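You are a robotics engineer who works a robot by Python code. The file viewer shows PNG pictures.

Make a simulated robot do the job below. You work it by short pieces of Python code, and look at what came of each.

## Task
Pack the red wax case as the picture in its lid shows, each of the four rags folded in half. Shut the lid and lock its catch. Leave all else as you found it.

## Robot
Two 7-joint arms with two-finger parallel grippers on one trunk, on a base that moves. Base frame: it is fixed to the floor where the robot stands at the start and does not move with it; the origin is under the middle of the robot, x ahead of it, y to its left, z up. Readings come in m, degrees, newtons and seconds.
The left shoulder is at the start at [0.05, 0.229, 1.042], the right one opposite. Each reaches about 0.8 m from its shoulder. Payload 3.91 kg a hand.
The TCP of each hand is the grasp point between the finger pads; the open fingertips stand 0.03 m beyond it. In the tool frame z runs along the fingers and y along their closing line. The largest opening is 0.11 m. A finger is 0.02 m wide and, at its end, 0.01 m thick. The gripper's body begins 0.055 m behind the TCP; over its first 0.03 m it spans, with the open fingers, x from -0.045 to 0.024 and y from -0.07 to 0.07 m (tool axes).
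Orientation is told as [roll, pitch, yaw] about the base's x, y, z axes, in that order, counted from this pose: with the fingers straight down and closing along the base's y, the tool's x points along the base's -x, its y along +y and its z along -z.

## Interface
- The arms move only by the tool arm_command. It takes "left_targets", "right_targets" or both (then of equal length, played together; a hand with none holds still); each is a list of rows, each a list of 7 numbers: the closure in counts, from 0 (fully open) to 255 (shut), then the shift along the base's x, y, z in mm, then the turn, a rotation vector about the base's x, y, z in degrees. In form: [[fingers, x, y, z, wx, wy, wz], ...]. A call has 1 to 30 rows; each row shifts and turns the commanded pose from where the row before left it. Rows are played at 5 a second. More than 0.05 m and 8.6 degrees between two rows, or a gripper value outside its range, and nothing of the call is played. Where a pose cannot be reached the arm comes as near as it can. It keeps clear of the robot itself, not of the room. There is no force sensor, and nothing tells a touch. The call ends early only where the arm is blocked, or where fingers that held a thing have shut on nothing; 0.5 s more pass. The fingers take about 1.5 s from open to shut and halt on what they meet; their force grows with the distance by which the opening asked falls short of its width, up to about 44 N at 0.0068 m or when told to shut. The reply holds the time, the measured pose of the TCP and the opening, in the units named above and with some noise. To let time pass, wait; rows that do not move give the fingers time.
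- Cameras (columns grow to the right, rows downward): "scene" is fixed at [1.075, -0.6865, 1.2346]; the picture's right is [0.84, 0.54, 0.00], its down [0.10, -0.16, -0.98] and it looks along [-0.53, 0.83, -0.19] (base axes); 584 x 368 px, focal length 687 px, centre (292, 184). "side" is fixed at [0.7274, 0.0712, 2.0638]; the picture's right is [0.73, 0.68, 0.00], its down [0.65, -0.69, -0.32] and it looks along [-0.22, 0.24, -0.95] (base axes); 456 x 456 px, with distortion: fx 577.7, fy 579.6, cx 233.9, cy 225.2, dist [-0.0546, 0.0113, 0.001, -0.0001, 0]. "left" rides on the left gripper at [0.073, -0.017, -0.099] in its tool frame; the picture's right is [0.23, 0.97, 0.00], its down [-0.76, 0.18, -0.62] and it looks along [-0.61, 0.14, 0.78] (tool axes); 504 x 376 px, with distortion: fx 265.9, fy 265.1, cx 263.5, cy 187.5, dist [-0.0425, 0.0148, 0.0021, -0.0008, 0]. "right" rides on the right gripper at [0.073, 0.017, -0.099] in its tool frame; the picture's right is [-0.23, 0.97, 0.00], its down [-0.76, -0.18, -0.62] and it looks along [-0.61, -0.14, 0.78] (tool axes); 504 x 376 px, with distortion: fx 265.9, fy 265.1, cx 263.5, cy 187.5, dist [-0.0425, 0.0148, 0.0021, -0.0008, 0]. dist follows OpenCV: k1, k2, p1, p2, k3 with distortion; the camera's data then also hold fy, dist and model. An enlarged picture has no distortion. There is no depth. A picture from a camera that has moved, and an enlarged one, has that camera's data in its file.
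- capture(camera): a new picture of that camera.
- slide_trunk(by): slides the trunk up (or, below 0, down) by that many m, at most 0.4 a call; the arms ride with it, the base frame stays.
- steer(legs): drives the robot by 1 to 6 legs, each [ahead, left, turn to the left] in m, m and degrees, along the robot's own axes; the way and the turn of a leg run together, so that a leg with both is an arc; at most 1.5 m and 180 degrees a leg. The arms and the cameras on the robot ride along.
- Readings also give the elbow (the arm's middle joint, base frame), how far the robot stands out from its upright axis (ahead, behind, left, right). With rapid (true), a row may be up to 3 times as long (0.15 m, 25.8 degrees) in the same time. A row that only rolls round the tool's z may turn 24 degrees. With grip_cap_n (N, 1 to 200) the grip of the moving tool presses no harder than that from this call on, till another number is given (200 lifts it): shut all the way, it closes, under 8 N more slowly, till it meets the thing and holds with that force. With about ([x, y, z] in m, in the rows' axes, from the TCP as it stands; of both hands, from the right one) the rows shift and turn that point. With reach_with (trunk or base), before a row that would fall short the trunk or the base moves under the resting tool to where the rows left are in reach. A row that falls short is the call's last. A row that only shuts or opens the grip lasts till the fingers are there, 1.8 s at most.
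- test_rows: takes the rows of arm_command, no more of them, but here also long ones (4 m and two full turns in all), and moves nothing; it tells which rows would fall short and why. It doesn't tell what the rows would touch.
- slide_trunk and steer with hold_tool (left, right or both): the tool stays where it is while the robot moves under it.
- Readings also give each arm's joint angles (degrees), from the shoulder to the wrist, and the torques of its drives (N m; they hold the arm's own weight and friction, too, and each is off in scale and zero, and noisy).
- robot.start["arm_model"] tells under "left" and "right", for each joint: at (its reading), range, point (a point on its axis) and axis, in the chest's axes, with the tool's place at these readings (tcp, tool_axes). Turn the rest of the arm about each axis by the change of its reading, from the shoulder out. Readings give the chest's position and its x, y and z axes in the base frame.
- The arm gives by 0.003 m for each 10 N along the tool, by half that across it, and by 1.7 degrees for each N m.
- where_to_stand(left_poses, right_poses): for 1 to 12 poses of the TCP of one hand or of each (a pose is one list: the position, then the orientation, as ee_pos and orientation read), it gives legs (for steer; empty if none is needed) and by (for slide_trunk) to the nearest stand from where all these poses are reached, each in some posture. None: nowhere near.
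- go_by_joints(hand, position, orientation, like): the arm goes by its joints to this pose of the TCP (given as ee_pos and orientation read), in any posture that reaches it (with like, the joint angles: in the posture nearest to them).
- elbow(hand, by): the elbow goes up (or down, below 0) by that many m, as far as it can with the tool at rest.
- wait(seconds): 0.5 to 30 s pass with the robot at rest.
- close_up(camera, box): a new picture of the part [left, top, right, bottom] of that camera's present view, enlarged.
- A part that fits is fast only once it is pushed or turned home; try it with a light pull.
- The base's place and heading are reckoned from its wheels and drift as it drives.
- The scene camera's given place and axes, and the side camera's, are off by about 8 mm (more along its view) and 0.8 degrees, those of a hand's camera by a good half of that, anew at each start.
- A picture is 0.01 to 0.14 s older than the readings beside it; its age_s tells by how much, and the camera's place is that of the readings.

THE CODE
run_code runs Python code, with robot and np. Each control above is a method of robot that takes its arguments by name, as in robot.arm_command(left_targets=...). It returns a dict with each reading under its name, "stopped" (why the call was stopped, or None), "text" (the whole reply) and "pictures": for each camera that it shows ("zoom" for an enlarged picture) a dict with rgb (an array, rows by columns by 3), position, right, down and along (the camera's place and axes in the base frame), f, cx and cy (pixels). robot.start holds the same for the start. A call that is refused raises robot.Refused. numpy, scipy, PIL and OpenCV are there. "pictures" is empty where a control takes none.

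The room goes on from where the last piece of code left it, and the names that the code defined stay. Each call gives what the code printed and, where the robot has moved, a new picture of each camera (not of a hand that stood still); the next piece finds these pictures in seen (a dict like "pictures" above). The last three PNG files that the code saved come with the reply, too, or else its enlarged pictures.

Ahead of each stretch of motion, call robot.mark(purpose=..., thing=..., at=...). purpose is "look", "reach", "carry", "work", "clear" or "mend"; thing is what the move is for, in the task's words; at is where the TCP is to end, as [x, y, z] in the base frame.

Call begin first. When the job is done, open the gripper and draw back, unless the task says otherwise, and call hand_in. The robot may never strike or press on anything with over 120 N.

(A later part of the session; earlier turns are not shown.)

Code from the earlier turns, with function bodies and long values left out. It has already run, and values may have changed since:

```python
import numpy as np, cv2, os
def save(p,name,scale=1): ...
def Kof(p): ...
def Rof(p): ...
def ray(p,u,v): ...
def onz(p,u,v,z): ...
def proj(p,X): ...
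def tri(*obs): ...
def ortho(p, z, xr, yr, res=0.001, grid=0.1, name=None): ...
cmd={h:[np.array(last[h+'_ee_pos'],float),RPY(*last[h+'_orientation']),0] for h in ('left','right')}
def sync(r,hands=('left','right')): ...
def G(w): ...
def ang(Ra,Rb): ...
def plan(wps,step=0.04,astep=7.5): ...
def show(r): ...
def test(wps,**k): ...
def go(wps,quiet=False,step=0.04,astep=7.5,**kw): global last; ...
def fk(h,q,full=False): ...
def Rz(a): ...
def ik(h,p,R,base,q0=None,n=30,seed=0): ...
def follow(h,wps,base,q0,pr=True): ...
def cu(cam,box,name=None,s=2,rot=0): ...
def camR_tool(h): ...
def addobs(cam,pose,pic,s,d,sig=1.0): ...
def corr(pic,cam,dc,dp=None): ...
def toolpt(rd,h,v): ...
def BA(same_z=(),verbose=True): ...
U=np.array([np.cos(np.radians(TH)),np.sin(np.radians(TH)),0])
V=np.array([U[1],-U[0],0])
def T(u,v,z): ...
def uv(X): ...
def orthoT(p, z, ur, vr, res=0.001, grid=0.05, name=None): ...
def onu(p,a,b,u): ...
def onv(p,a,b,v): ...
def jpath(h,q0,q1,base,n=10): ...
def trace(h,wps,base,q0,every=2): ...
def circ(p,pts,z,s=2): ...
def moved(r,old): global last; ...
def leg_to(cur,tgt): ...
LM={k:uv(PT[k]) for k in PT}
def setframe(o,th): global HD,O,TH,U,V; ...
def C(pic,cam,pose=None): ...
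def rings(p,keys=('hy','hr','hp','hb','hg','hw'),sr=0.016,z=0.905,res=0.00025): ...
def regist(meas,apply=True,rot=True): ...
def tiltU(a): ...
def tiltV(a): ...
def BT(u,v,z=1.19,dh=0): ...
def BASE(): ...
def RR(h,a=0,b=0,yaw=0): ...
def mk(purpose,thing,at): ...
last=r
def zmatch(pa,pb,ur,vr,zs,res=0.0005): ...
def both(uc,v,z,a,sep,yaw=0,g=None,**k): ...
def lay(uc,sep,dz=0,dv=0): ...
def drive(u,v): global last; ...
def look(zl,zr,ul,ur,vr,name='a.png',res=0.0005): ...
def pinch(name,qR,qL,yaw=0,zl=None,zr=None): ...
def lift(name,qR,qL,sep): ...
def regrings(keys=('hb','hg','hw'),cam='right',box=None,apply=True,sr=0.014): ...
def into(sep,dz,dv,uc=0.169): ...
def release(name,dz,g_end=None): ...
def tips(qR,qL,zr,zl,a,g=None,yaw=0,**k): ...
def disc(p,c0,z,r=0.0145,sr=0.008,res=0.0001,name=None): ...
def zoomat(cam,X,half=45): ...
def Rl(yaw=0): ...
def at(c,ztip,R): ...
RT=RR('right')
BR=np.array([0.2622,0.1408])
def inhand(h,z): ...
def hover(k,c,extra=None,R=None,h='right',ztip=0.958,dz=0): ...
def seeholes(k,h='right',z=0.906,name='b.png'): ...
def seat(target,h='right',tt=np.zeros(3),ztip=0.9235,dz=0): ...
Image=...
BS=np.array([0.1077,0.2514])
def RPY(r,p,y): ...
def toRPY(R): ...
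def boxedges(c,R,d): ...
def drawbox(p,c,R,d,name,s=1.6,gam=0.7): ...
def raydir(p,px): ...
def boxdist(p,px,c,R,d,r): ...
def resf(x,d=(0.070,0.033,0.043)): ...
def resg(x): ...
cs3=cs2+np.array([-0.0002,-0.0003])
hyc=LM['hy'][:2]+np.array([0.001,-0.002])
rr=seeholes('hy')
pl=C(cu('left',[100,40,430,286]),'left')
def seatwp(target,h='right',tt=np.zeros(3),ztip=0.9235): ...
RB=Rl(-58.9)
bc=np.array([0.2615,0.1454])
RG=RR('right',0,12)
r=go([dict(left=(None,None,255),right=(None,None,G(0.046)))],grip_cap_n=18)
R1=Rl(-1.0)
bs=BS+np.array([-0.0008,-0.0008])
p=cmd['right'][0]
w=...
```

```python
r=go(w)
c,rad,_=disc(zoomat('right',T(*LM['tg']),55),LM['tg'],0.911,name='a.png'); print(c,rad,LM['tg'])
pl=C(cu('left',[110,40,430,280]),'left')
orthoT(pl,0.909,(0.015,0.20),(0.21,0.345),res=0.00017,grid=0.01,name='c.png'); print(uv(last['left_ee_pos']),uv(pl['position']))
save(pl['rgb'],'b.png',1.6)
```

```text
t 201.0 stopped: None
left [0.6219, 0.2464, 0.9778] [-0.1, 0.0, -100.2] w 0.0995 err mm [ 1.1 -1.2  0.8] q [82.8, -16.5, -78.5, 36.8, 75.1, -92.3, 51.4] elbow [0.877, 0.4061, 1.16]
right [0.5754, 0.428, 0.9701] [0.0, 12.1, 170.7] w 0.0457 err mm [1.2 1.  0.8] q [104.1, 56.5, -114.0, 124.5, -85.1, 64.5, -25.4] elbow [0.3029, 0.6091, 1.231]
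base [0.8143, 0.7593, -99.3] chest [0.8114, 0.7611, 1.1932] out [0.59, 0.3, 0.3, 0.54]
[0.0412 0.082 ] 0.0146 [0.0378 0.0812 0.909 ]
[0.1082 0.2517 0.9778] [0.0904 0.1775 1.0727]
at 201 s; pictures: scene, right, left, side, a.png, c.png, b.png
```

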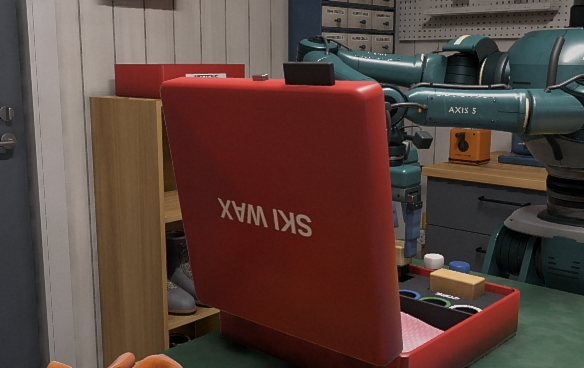

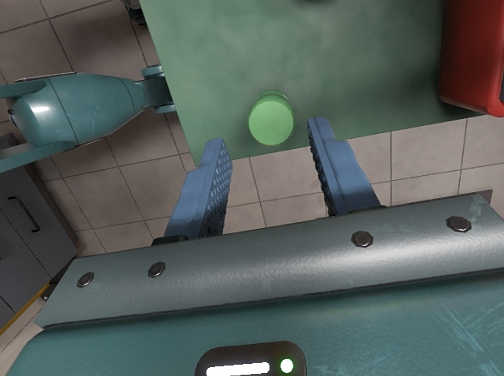

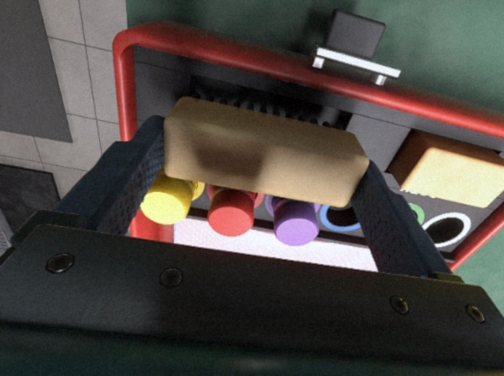

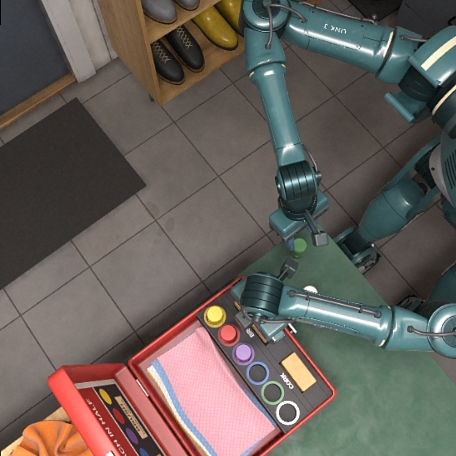

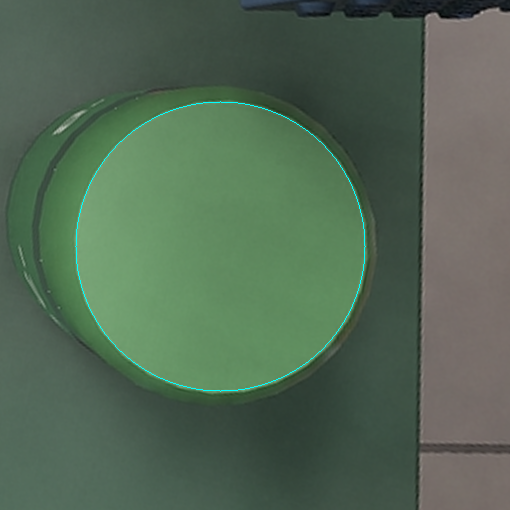

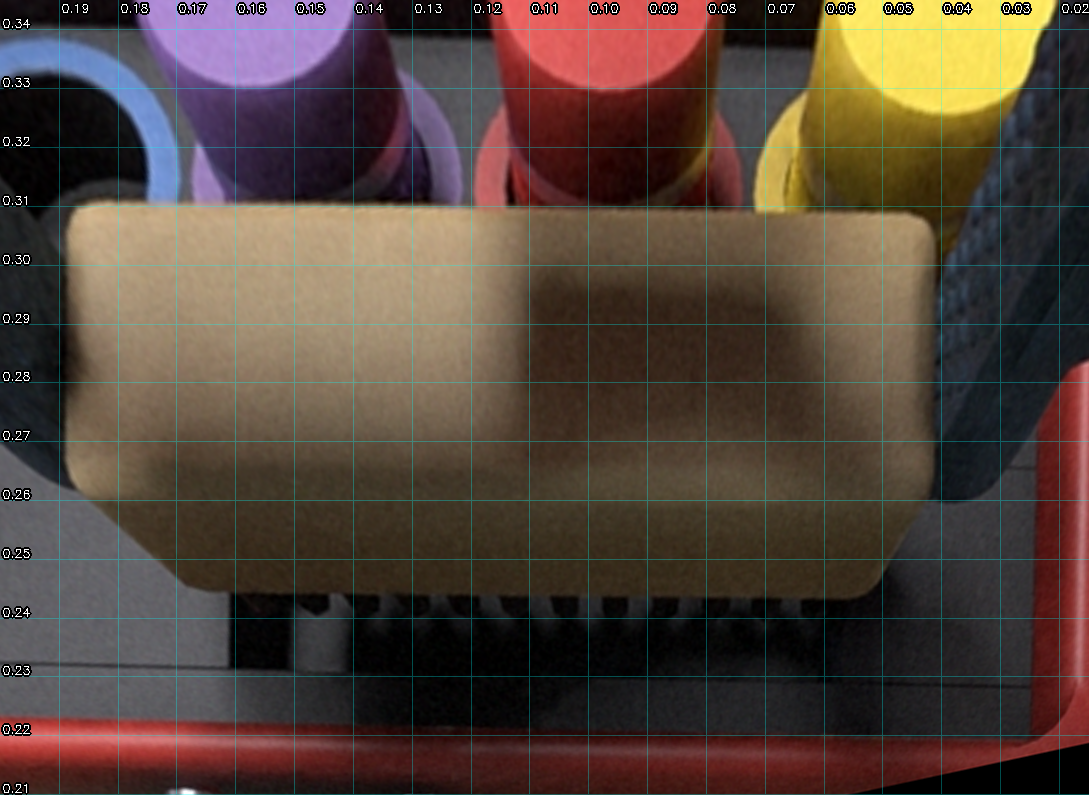

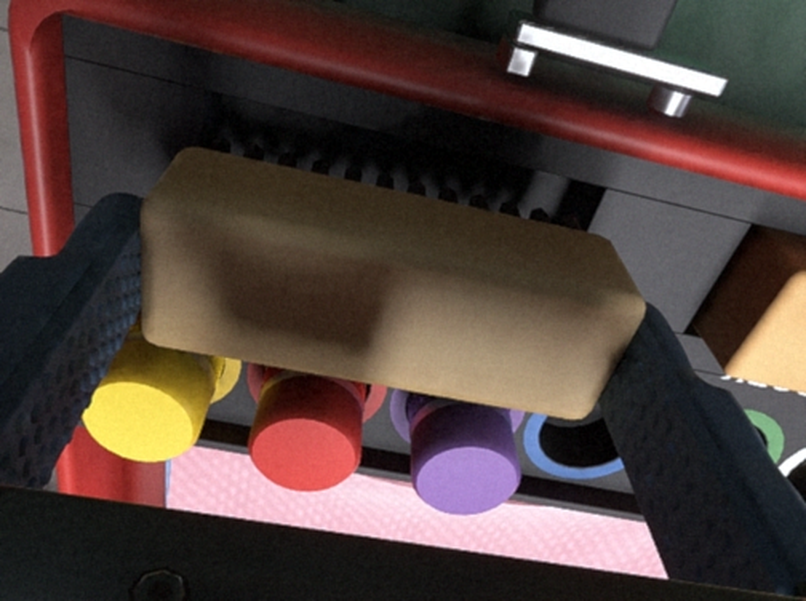

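```python
R1=Rl(-1.7); bs2=bs+np.array([0.0007,-0.0018]); cg=c+np.array([0.0005,0.0008]); ctop=c.copy()
mk('carry','brush into its slot (left), reach for the green tin (right)',at(bs2,0.9145,R1))
r=go([dict(left=(at(bs2,0.941,R1),R1,None),right=(at(cg,0.925,RG),RG,None),step=0.016),
      dict(left=(at(bs2,0.9145,R1),R1,None),right=(at(cg,0.896,RG),RG,None),step=0.007)])
print(r['left_joint torques'])
save(C(cu('left',[110,40,430,280]),'left')['rgb'],'b.png',1.6)
```

```text
t 203.2 stopped: None
left [0.6229, 0.2479, 0.9498] [-0.2, -0.2, -100.7] w 0.0995 err mm [ 1.1 -1.4  5.3] q [79.8, -16.5, -79.4, 36.4, 73.3, -89.8, 50.7] elbow [0.8771, 0.408, 1.145]
right [0.5794, 0.4255, 0.9261] [0.0, 12.1, 170.8] w 0.0457 err mm [1.6 0.7 0.8] q [98.1, 54.2, -116.2, 122.2, -91.4, 59.7, -24.2] elbow [0.3079, 0.5948, 1.2121]
base [0.8143, 0.7592, -99.3] chest [0.812, 0.762, 1.1933] out [0.59, 0.3, 0.3, 0.54]
[11.66, -0.74, 2.08, 1.25, -0.04, 0.33, 0.02]
at 203 s; pictures: scene, right, left, side, b.png
```

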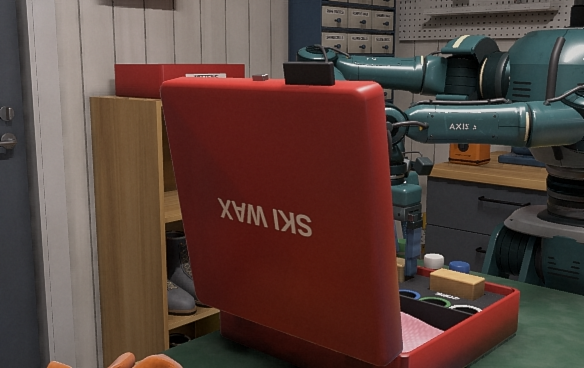

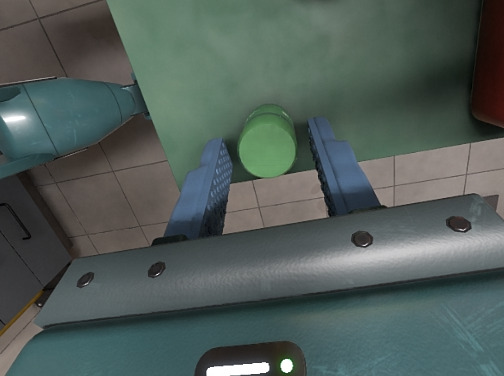

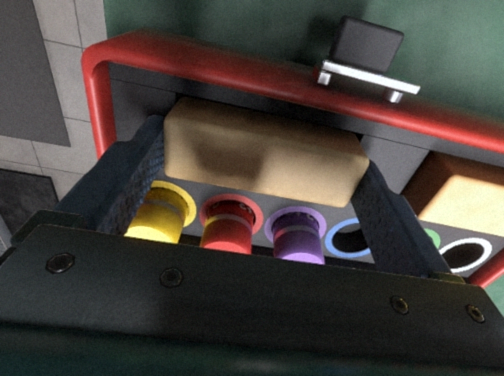

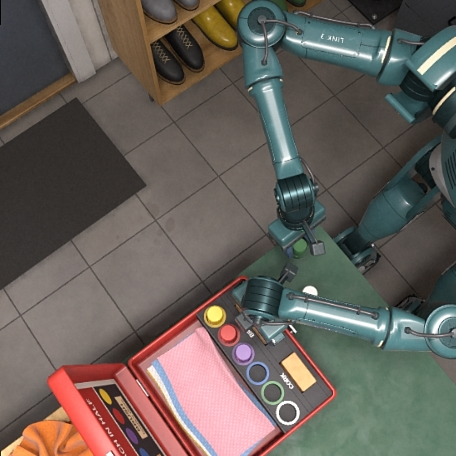

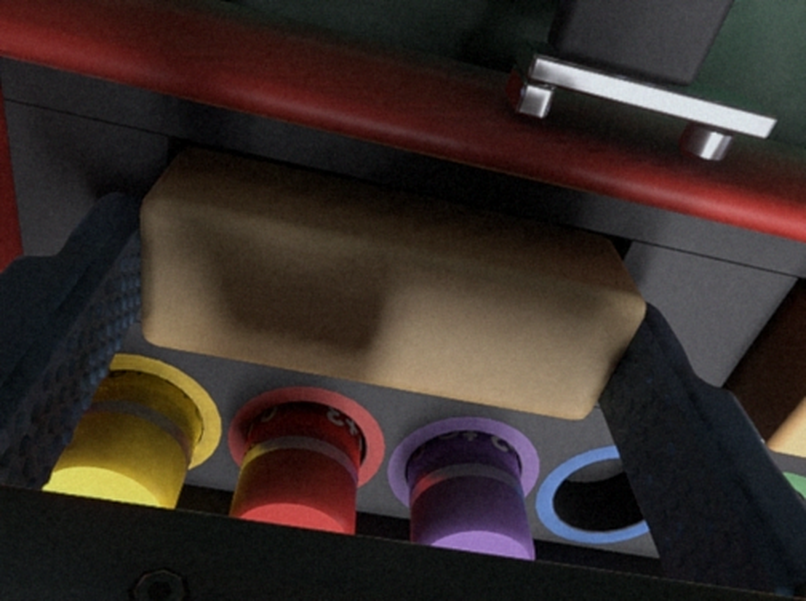

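```python
pl=C(cu('left',[130,60,400,230]),'left')
im=orthoT(pl,0.909,(0.03,0.19),(0.215,0.30),res=0.00014,grid=0)
im=(255*(im/255.)**0.55).astype(np.uint8)
for g in np.arange(0.22,0.30,0.01): r_=int((0.30-g)/0.00014); cv2.line(im,(0,r_),(15,r_),(0,255,255),1); cv2.putText(im,'%.2f'%g,(18,r_+4),0,0.4,(255,255,255),1)
for g in np.arange(0.04,0.19,0.01): c_=int((0.19-g)/0.00014); cv2.line(im,(c_,0),(c_,15),(0,255,255),1); cv2.putText(im,'%.2f'%g,(c_-14,28),0,0.4,(255,255,255),1)
Image.fromarray(im).save('a.png'); print(uv(pl['position']))
z=cu('scene',[385,235,490,305]); Image.fromarray((255*(z['rgb']/255.)**0.6).astype(np.uint8)).resize((1168,736)).save('b.png')
z=cu('side',[215,275,325,385]); Image.fromarray((255*(z['rgb']/255.)**0.6).astype(np.uint8)).resize((912,912)).save('c.png')
```

```text
[0.0919 0.1753 1.0445]
at 203 s; pictures: a.png, b.png, c.png
```

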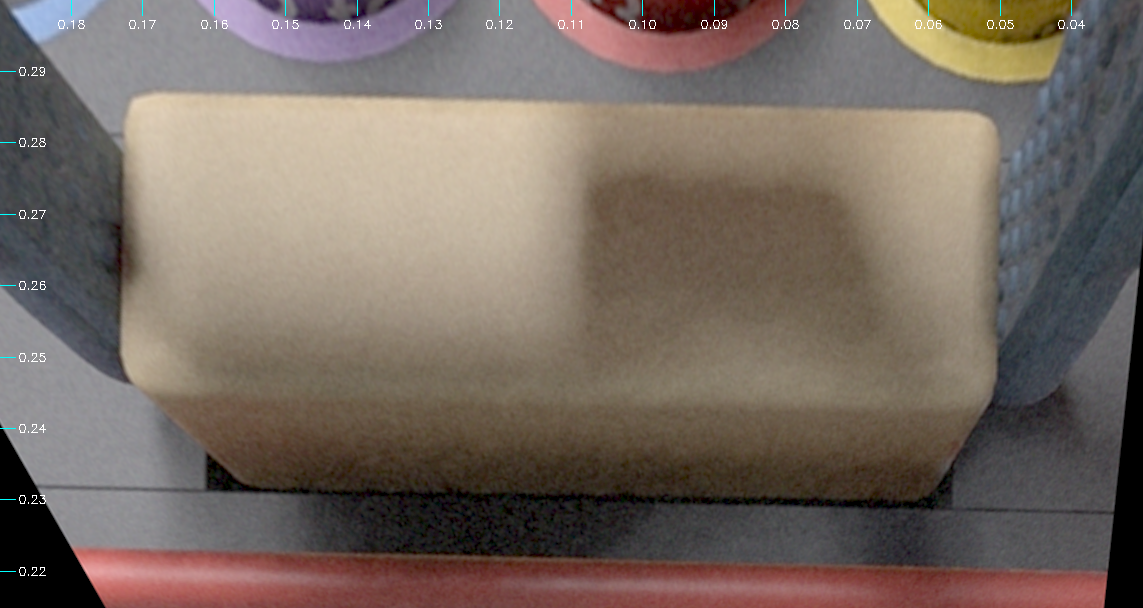

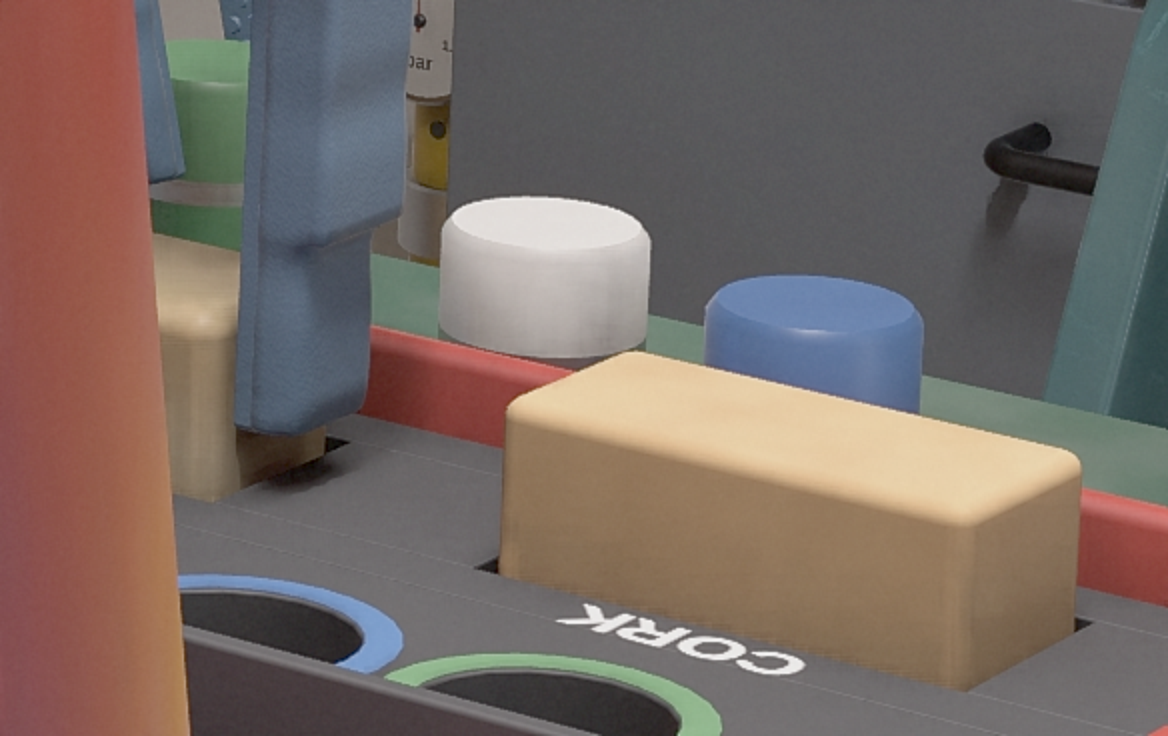

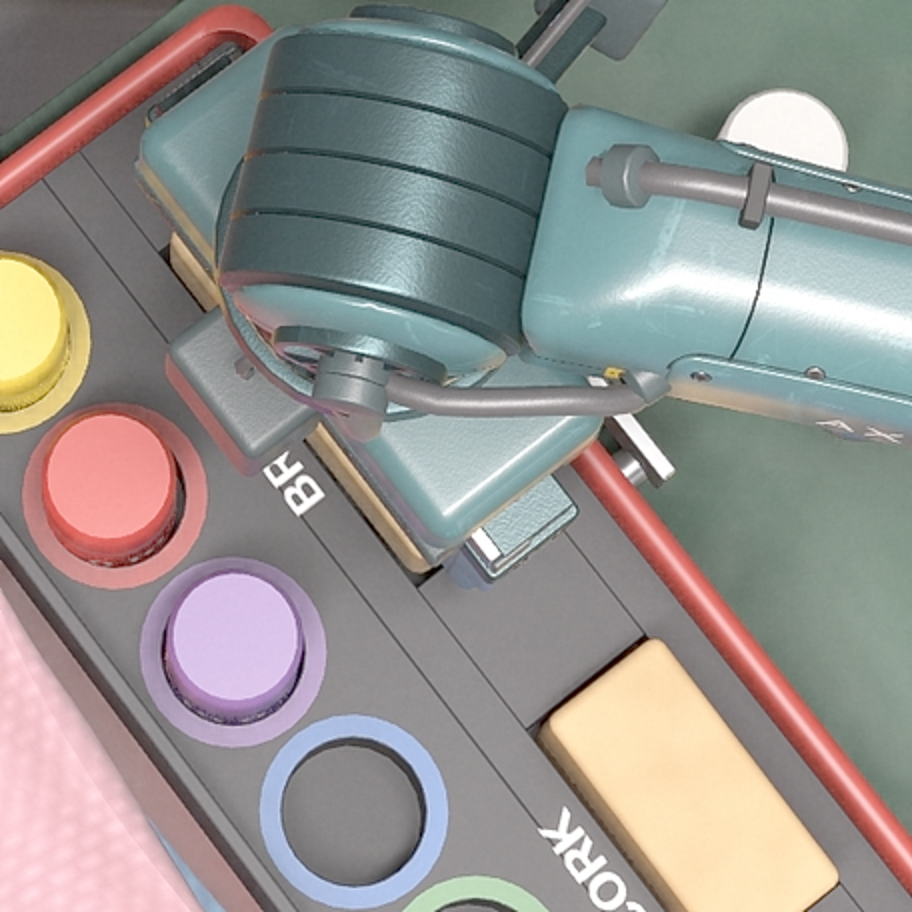

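```python
mk('reach','green tin',cmd['right'][0])
r=go([dict(left=(cmd['left'][0]+np.array([0,0,0.003]),None,0),right=(None,None,255),n=4)],grip_cap_n=15)
r=go([dict(right=(None,None,255),n=1)],quiet=True); print(r['right_gripper_width'],r['left_gripper_width'])
ttg=inhand('right',0.911)
RL=RR('left'); print(toRPY(RL))
hgc=LM['hg'][:2]+np.array([0.0,-0.001])
w=[dict(left=(at(bs2,0.965,R1),R1,0),right=(at(cg,0.93,RG),RG,None),step=0.025),
   dict(left=(at((0.25,0.20),0.975,Rl(-38)),Rl(-38),G(0.08)),right=(at(cg+[0.005,0.015],0.975,RG),RG,None),astep=8.4),
   dict(left=(at((0.40,0.13),0.975,RL),RL,G(0.046)),right=(at((0.14,0.2),0.982,RG),RG,None),astep=8.4),
   dict(right=(at((0.225,0.30),0.978,RG),RG,None)),
   dict(right=(at(hgc,0.96,RG),RG,None),step=0.015)]
test(w)
```

```text
t 205.3 stopped: None
left [0.6228, 0.2478, 0.9484] [-0.2, -0.3, -100.7] w 0.11 err mm [ 1.  -1.5  0.9] q [79.6, -16.4, -79.4, 36.8, 73.2, -89.7, 50.9] elbow [0.8779, 0.408, 1.1439]
right [0.5789, 0.4249, 0.9263] [0.0, 12.1, 170.8] w 0.031 err mm [1.1 0.1 1. ] q [98.1, 54.1, -116.1, 122.2, -91.3, 59.9, -24.2] elbow [0.3079, 0.5948, 1.2121]
base [0.8143, 0.7592, -99.3] chest [0.8117, 0.7614, 1.1932] out [0.59, 0.3, 0.3, 0.54]
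0.031 0.11
tin top in tool [0.0014 0.     0.016 ] r 0.0147
[  0.       0.     170.6045]
{'left': 20, 'right': 20} every row is in reach
at 206 s; pictures: scene, right, left, side, a.png
```

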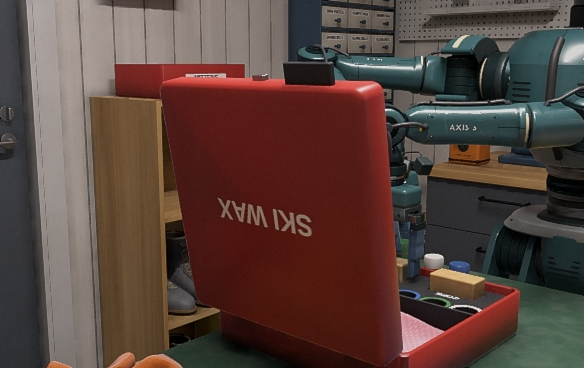

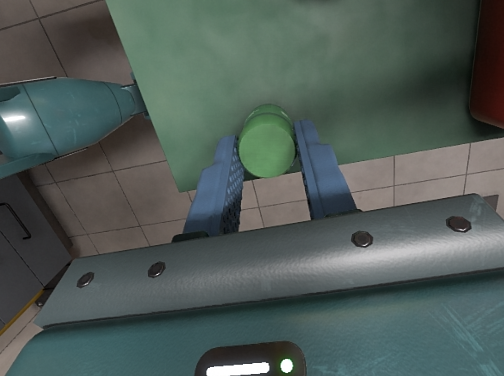

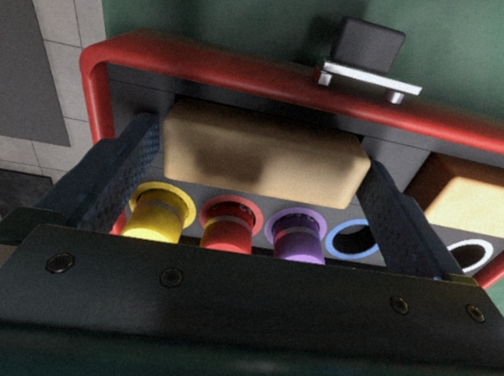

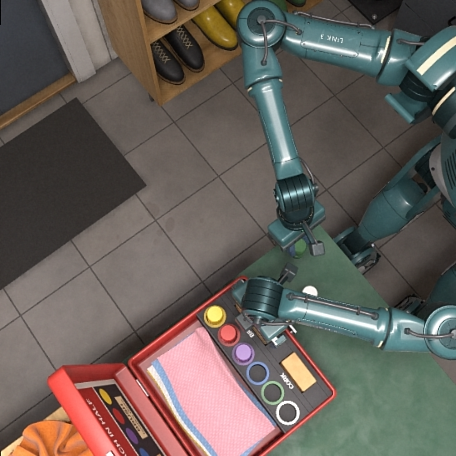

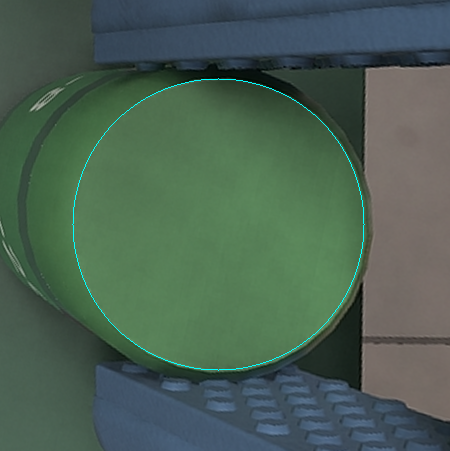

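```python
mk('carry','green tin to its hole',at(hgc,0.96,RG))
r=go(w); rr=seeholes('hg')
```

```text
t 210.1 stopped: None
left [0.9304, 0.3185, 1.0063] [0.0, 0.2, 170.8] w 0.053 err mm [ 0.7 -0.3  1.3] q [79.5, 48.1, -76.8, 113.0, 85.5, -97.7, -26.1] elbow [1.2091, 0.424, 1.1581]
right [0.7369, 0.1652, 0.9893] [-0.1, 12.0, 170.7] w 0.031 err mm [ 2.2  0.3 -0. ] q [92.1, -3.0, -102.1, 37.5, -69.5, 76.8, -51.9] elbow [0.563, 0.439, 1.2011]
base [0.8143, 0.7592, -99.3] chest [0.8116, 0.7613, 1.1942] out [0.66, 0.3, 0.51, 0.3]
{'hb': (array([-0.8, -1. ]), 0.38), 'hg': (array([-1.2, -0.2]), 0.38), 'hw': (array([-2. ,  0.5]), 0.94)}
tcp [0.2349 0.313  0.9893] [-0.1, 12.0, 170.7]
at 210 s; pictures: scene, right, left, side, b.png
```

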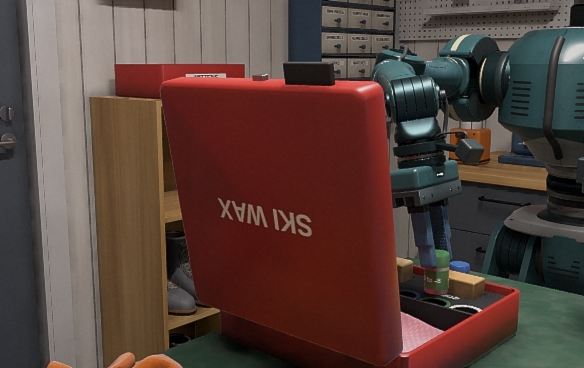

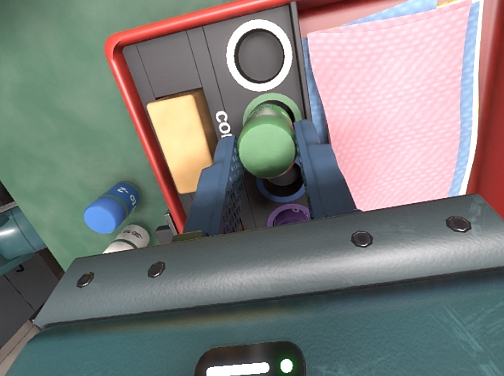

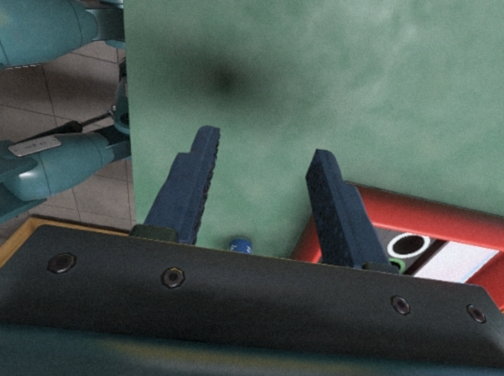

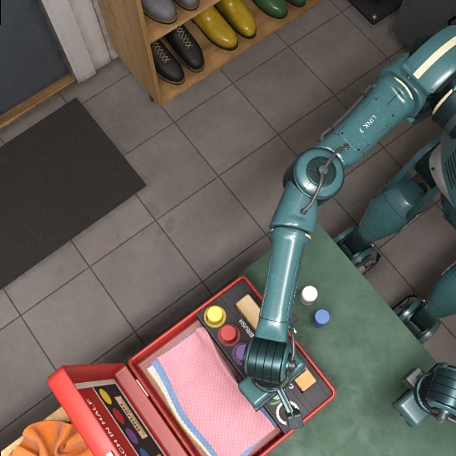

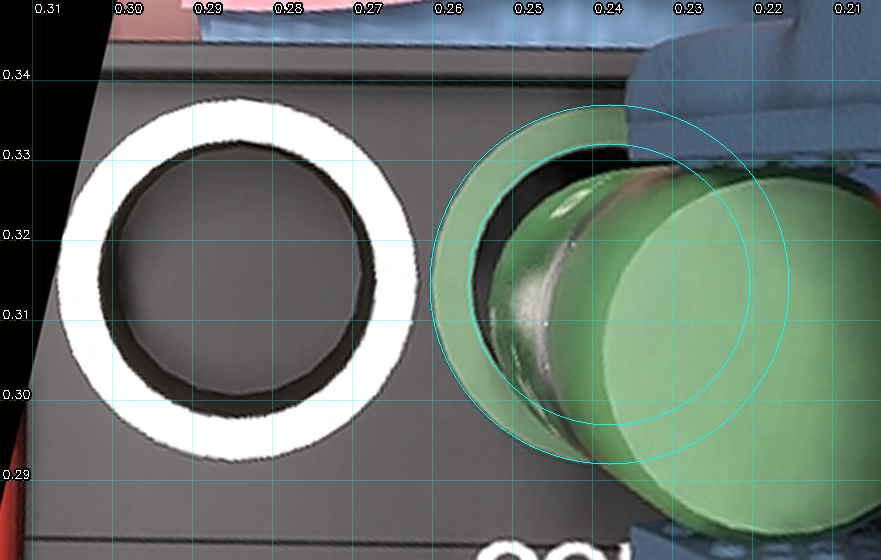

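```python
w=seatwp(rr['hg'][0],tt=ttg,ztip=0.9245)
mk('carry','green tin into its hole',w[1]['right'][0])
r=go(w); print(r['right_joint torques'])
ok=abs(r['right_ee_pos'][2]-cmd['right'][0][2])<0.002 and not r['stopped']
cu('scene',[385,235,490,305],'b.png',1.5)
if ok:
    mk('clear','green tin',cmd['right'][0]+[0,0,0.035])
    go([dict(right=(None,None,G(0.046)))],quiet=True)
    p=cmd['right'][0]
    mk('reach','blue tin',at(LM['tb'],0.94,RG))
    r=go([dict(right=([p[0],p[1],0.985],RG,None),step=0.03),dict(right=(at((0.225,0.27),0.966,RG),RG,None)),dict(right=(at((0.19,0.17),0.958,RG),RG,None)),dict(right=(at(LM['tb'],0.94,RG),RG,None))])
    c,rad,_=disc(zoomat('right',T(*LM['tb']),55),LM['tb'],0.911,name='a.png'); print(c,rad,LM['tb'])
```

```text
shift mm [-1.9  1.5]
t 211.9 stopped: None
left [0.9306, 0.3183, 1.0061] [0.0, 0.2, 170.8] w 0.046 err mm [ 0.9 -0.5  1.1] q [79.5, 48.1, -76.8, 113.0, 85.5, -97.7, -26.1] elbow [1.2091, 0.424, 1.1581]
right [0.7341, 0.1641, 0.9536] [0.0, 12.0, 170.7] w 0.031 err mm [ 1.5  0.4 -0.2] q [88.5, -3.7, -102.9, 35.6, -70.7, 74.0, -53.4] elbow [0.567, 0.4389, 1.1817]
base [0.8143, 0.7592, -99.3] chest [0.8116, 0.7612, 1.1942] out [0.66, 0.3, 0.51, 0.3]
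[17.28, 0.17, 2.11, -1.17, 0.31, -0.38, 0.01]
t 214.4 stopped: None
left [0.9307, 0.3184, 1.0061] [0.0, 0.2, 170.8] w 0.046 err mm [ 1.  -0.4  1.1] q [79.5, 48.1, -76.8, 113.0, 85.5, -97.7, -26.1] elbow [1.2091, 0.424, 1.1581]
right [0.7103, 0.3462, 0.9699] [0.1, 12.2, 170.7] w 0.046 err mm [2.4 1.1 0.6] q [100.9, 25.6, -110.1, 103.6, -80.3, 61.1, -16.1] elbow [0.4161, 0.4881, 1.2421]
base [0.8143, 0.7592, -99.3] chest [0.8116, 0.7614, 1.1942] out [0.48, 0.3, 0.51, 0.41]
[0.1865 0.143 ] 0.0146 [0.1831 0.1402 0.9093]
at 214 s; pictures: scene, right, left, side, b.png, a.png
```

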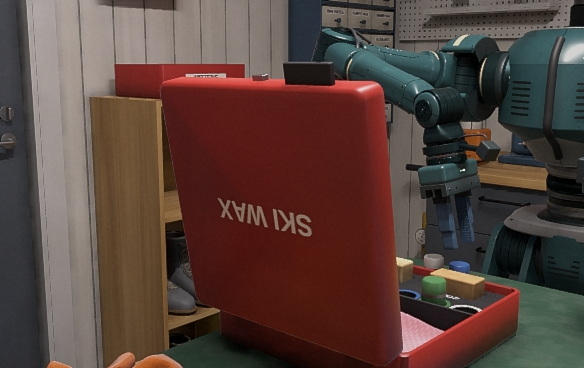

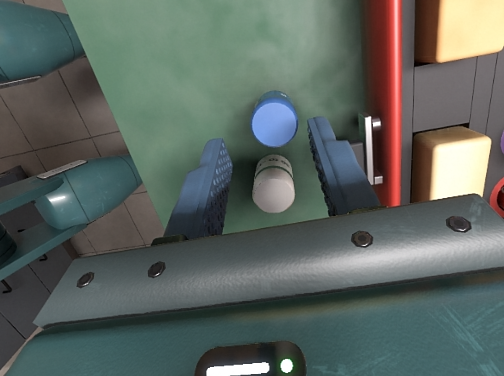

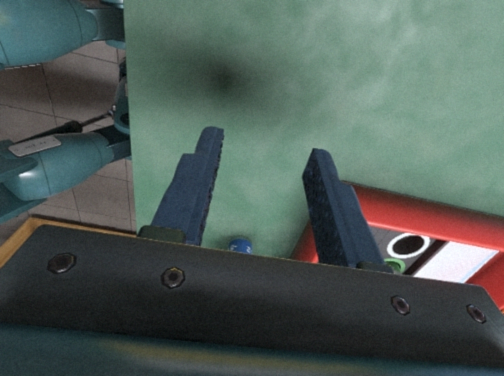

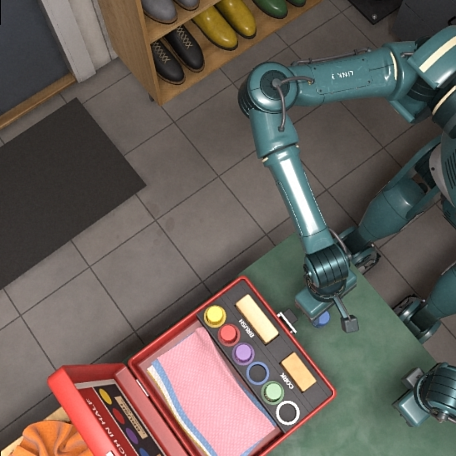

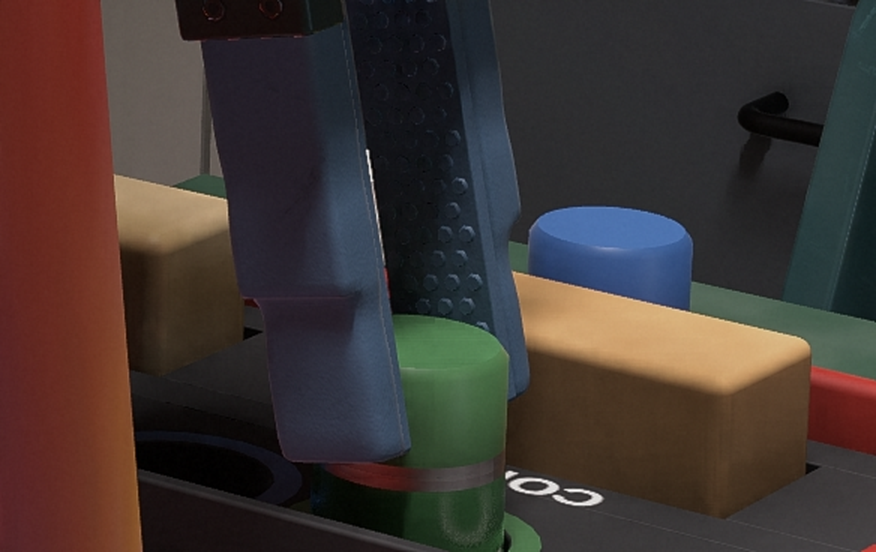

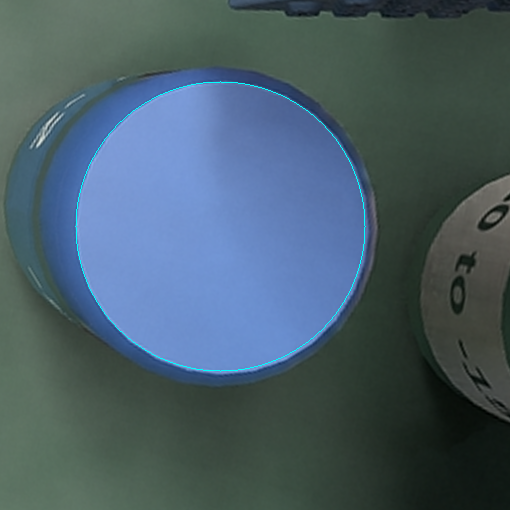

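```python
cb=c+np.array([-0.0003,0.0006])
mk('reach','blue tin',at(cb,0.896,RG))
go([dict(right=(at(cb,0.925,RG),RG,None),step=0.016),dict(right=(at(cb,0.896,RG),RG,None),step=0.015)],quiet=True)
r=go([dict(right=(None,None,255))],grip_cap_n=15)
assert 0.028<r['right_gripper_width']<0.034
ttb=inhand('right',0.911)
hbc=LM['hb'][:2]+np.array([-0.0012,-0.0002])
mk('carry','blue tin to its hole',at(hbc,0.96,RG))
r=go([dict(right=(at(cb,0.95,RG),RG,None),step=0.03),dict(right=(at(cb+[0,0.035],0.978,RG),RG,None)),dict(right=(at((0.190,0.29),0.978,RG),RG,None)),dict(right=(at(hbc+[0,-0.002],0.972,RG),RG,None),step=0.025),dict(right=(at(hbc,0.96,RG),RG,None),step=0.015)])
rr=seeholes('hb')
```

```text
t 216.9 stopped: None
left [0.9306, 0.3184, 1.0061] [0.0, 0.2, 170.8] w 0.046 err mm [ 0.9 -0.4  1.1] q [79.5, 48.1, -76.8, 113.0, 85.5, -97.8, -26.1] elbow [1.2091, 0.424, 1.1581]
right [0.712, 0.3415, 0.9256] [-0.1, 12.2, 170.7] w 0.031 err mm [1.6 0.2 0.3] q [96.8, 23.5, -113.5, 100.6, -83.7, 56.8, -16.4] elbow [0.425, 0.4798, 1.2211]
base [0.8143, 0.7592, -99.3] chest [0.8116, 0.7613, 1.194] out [0.49, 0.3, 0.51, 0.4]
tin top in tool [ 0.0018 -0.0002  0.0153] r 0.0147
t 219.2 stopped: None
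left [0.9304, 0.3184, 1.0062] [0.0, 0.2, 170.8] w 0.046 err mm [ 0.7 -0.4  1.2] q [79.4, 48.1, -76.9, 113.0, 85.4, -97.7, -26.1] elbow [1.2091, 0.4241, 1.1589]
right [0.6879, 0.1723, 0.9897] [0.0, 12.0, 170.7] w 0.031 err mm [1.3 0.3 0.4] q [93.5, 6.0, -103.6, 47.0, -68.9, 75.3, -52.0] elbow [0.514, 0.445, 1.2091]
base [0.8143, 0.7593, -99.3] chest [0.8115, 0.7613, 1.1947] out [0.66, 0.3, 0.51, 0.31]
{'hp': (array([-5.3,  2.5]), 0.1), 'hb': (array([-1. , -0.7]), 0.41), 'hg': (array([-1.5,  1.3]), 0.17)}
tcp [0.1854 0.314  0.9897] [0.0, 12.0, 170.7]
at 219 s; pictures: scene, right, side, a.png, b.png
```

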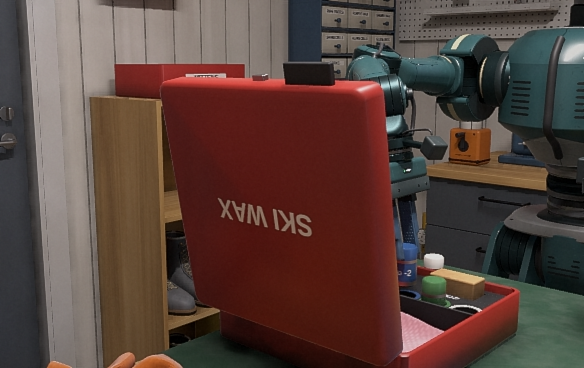

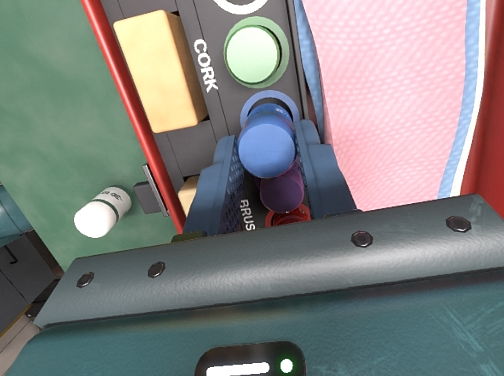

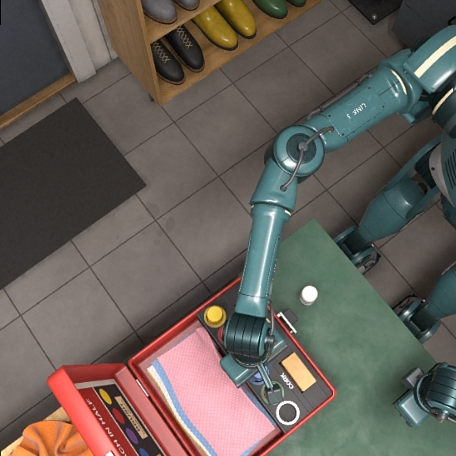

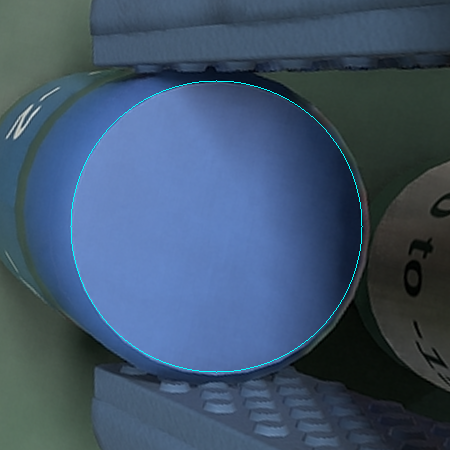

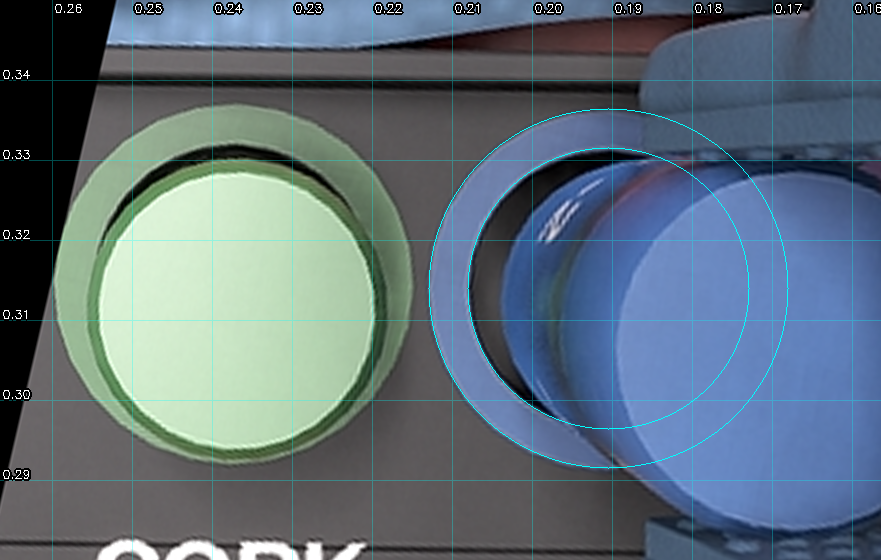

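```python
w=seatwp(rr['hb'][0],tt=ttb,ztip=0.9245)
mk('carry','blue tin into its hole',w[1]['right'][0])
r=go(w); print(r['right_joint torques'])
ok=abs(r['right_ee_pos'][2]-cmd['right'][0][2])<0.002 and not r['stopped']
if ok:
    mk('clear','blue tin',cmd['right'][0])
    go([dict(right=(None,None,G(0.046)))],quiet=True)
ps=C(cu('scene',[230,40,400,147],'a.png',1.6),'scene')
pd=C(cu('side',[30,310,176,456],'b.png',2),'side')
print(np.round(uv(ps['position']),4),np.round(uv(pd['position']),4))
```

```text
shift mm [0.3 0.1]
t 220.9 stopped: None
left [0.9306, 0.3184, 1.0061] [0.0, 0.2, 170.8] w 0.046 err mm [ 0.9 -0.4  1.1] q [79.4, 48.1, -76.9, 113.0, 85.5, -97.7, -26.1] elbow [1.2091, 0.4241, 1.1589]
right [0.6883, 0.1721, 0.9547] [0.0, 11.9, 170.8] w 0.031 err mm [1.4 0.3 0.9] q [90.1, 5.3, -104.4, 45.8, -70.2, 72.4, -52.9] elbow [0.518, 0.4441, 1.1903]
base [0.8143, 0.7592, -99.3] chest [0.8116, 0.7613, 1.1947] out [0.66, 0.3, 0.51, 0.31]
[17.19, 1.05, 2.77, -1.02, 0.24, -0.39, 0.09]
[0.6922 1.1027 1.2366] [0.2305 0.4119 2.0841]
at 221 s; pictures: scene, right, side, a.png, b.png
```

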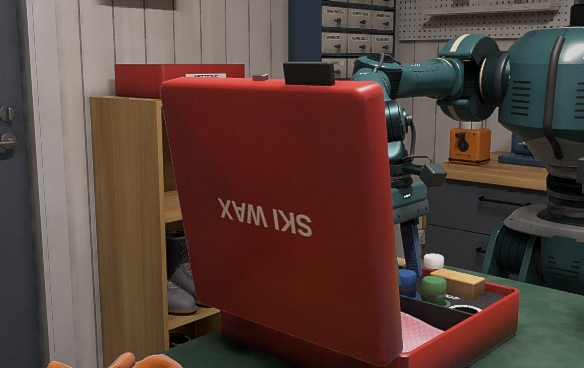

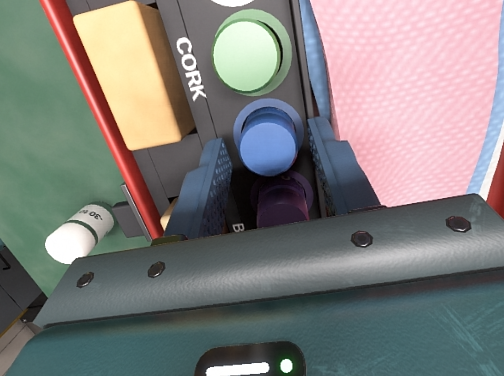

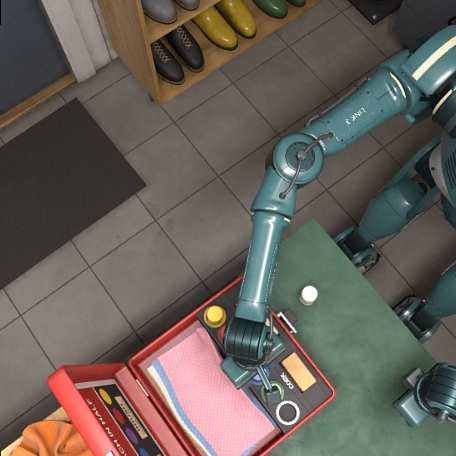

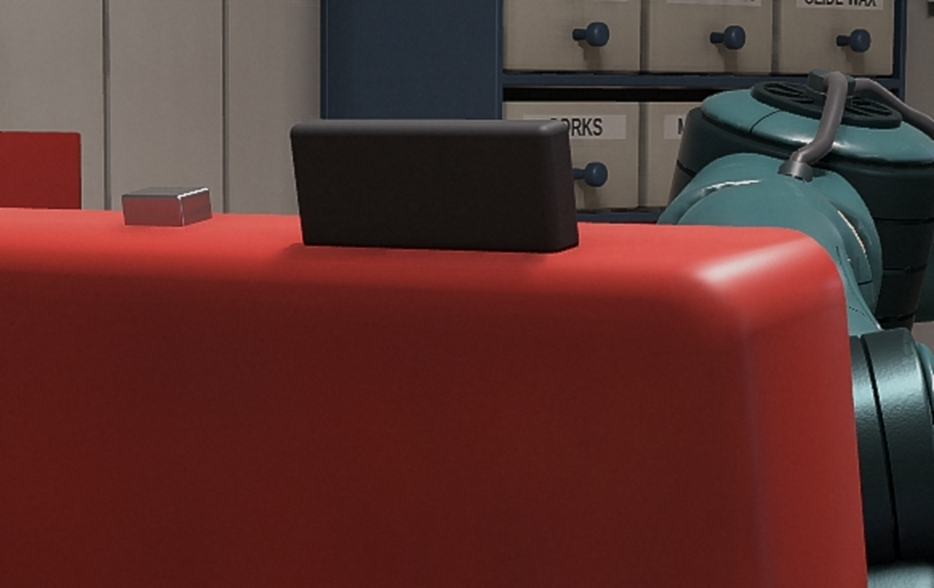

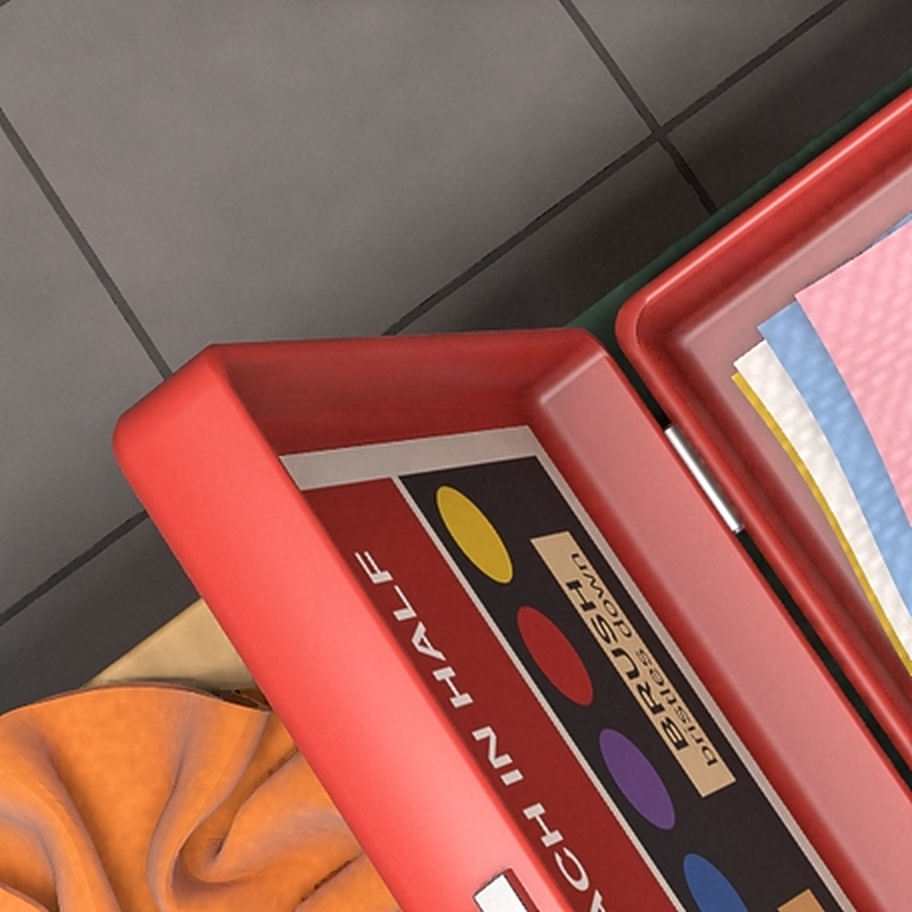

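```python
p=C(robot.capture(camera='side')['pictures']['side'],'side')
im=orthoT(p,0.08,(-0.25,0.65),(-0.65,0.15),res=0.001,grid=0.1); Image.fromarray((255*(im/255.)**0.7).astype(np.uint8)).save('a.png')
z=cu('left',[0,0,260,260]); Image.fromarray((255*(z['rgb']/255.)**0.6).astype(np.uint8)).resize((1008,752)).save('b.png')
z=cu('side',[290,160,456,370]); Image.fromarray((255*(z['rgb']/255.)**0.6).astype(np.uint8)).resize((912,912)).save('c.png')
print(uv([*last['robot x, y, heading'][:2],0]))
print(robot.start['text'][:1500])
```

```text
[ 0.2143 -0.2857  0.    ]
time_s: 0.0
left_ee_pos: [0.2818, 0.353, 1.1175]
left_orientation: [0.2, -0.5, 0.3]
left_gripper_width: 0.11
left_joint angles: [14.7, 124.3, 18.0, 112.5, 134.9, -103.7, 29.6]
left_joint torques: [3.57, 7.58, 3.82, -3.54, 0.05, -0.08, 0.0]
left_elbow: [0.023, 0.481, 1.2209]
right_ee_pos: [0.4189, 0.0126, 1.1007]
right_orientation: [0.1, 0.1, 0.0]
right_gripper_width: 0.11
right_joint angles: [130.1, 8.2, -99.0, 75.7, -50.8, 97.4, -113.1]
right_joint torques: [11.68, 4.28, 3.27, -3.57, 0.14, -0.14, 0.06]
right_elbow: [0.2891, -0.2539, 1.2389]
trunk travel left (down, up): [-0.262, 0.241]
robot x, y, heading: [0.0013, -0.0017, -0.0]
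stands out: [0.46, 0.3, 0.55, 0.32]
chest position: [0.0001, 0.0002, 1.0421]
chest axes: [[1.0, 0.0, 0.0], [0.0, 1.0, 0.0], [0.0, 0.0, 1.0]]
at 221 s; pictures: a.png, b.png, c.png
```

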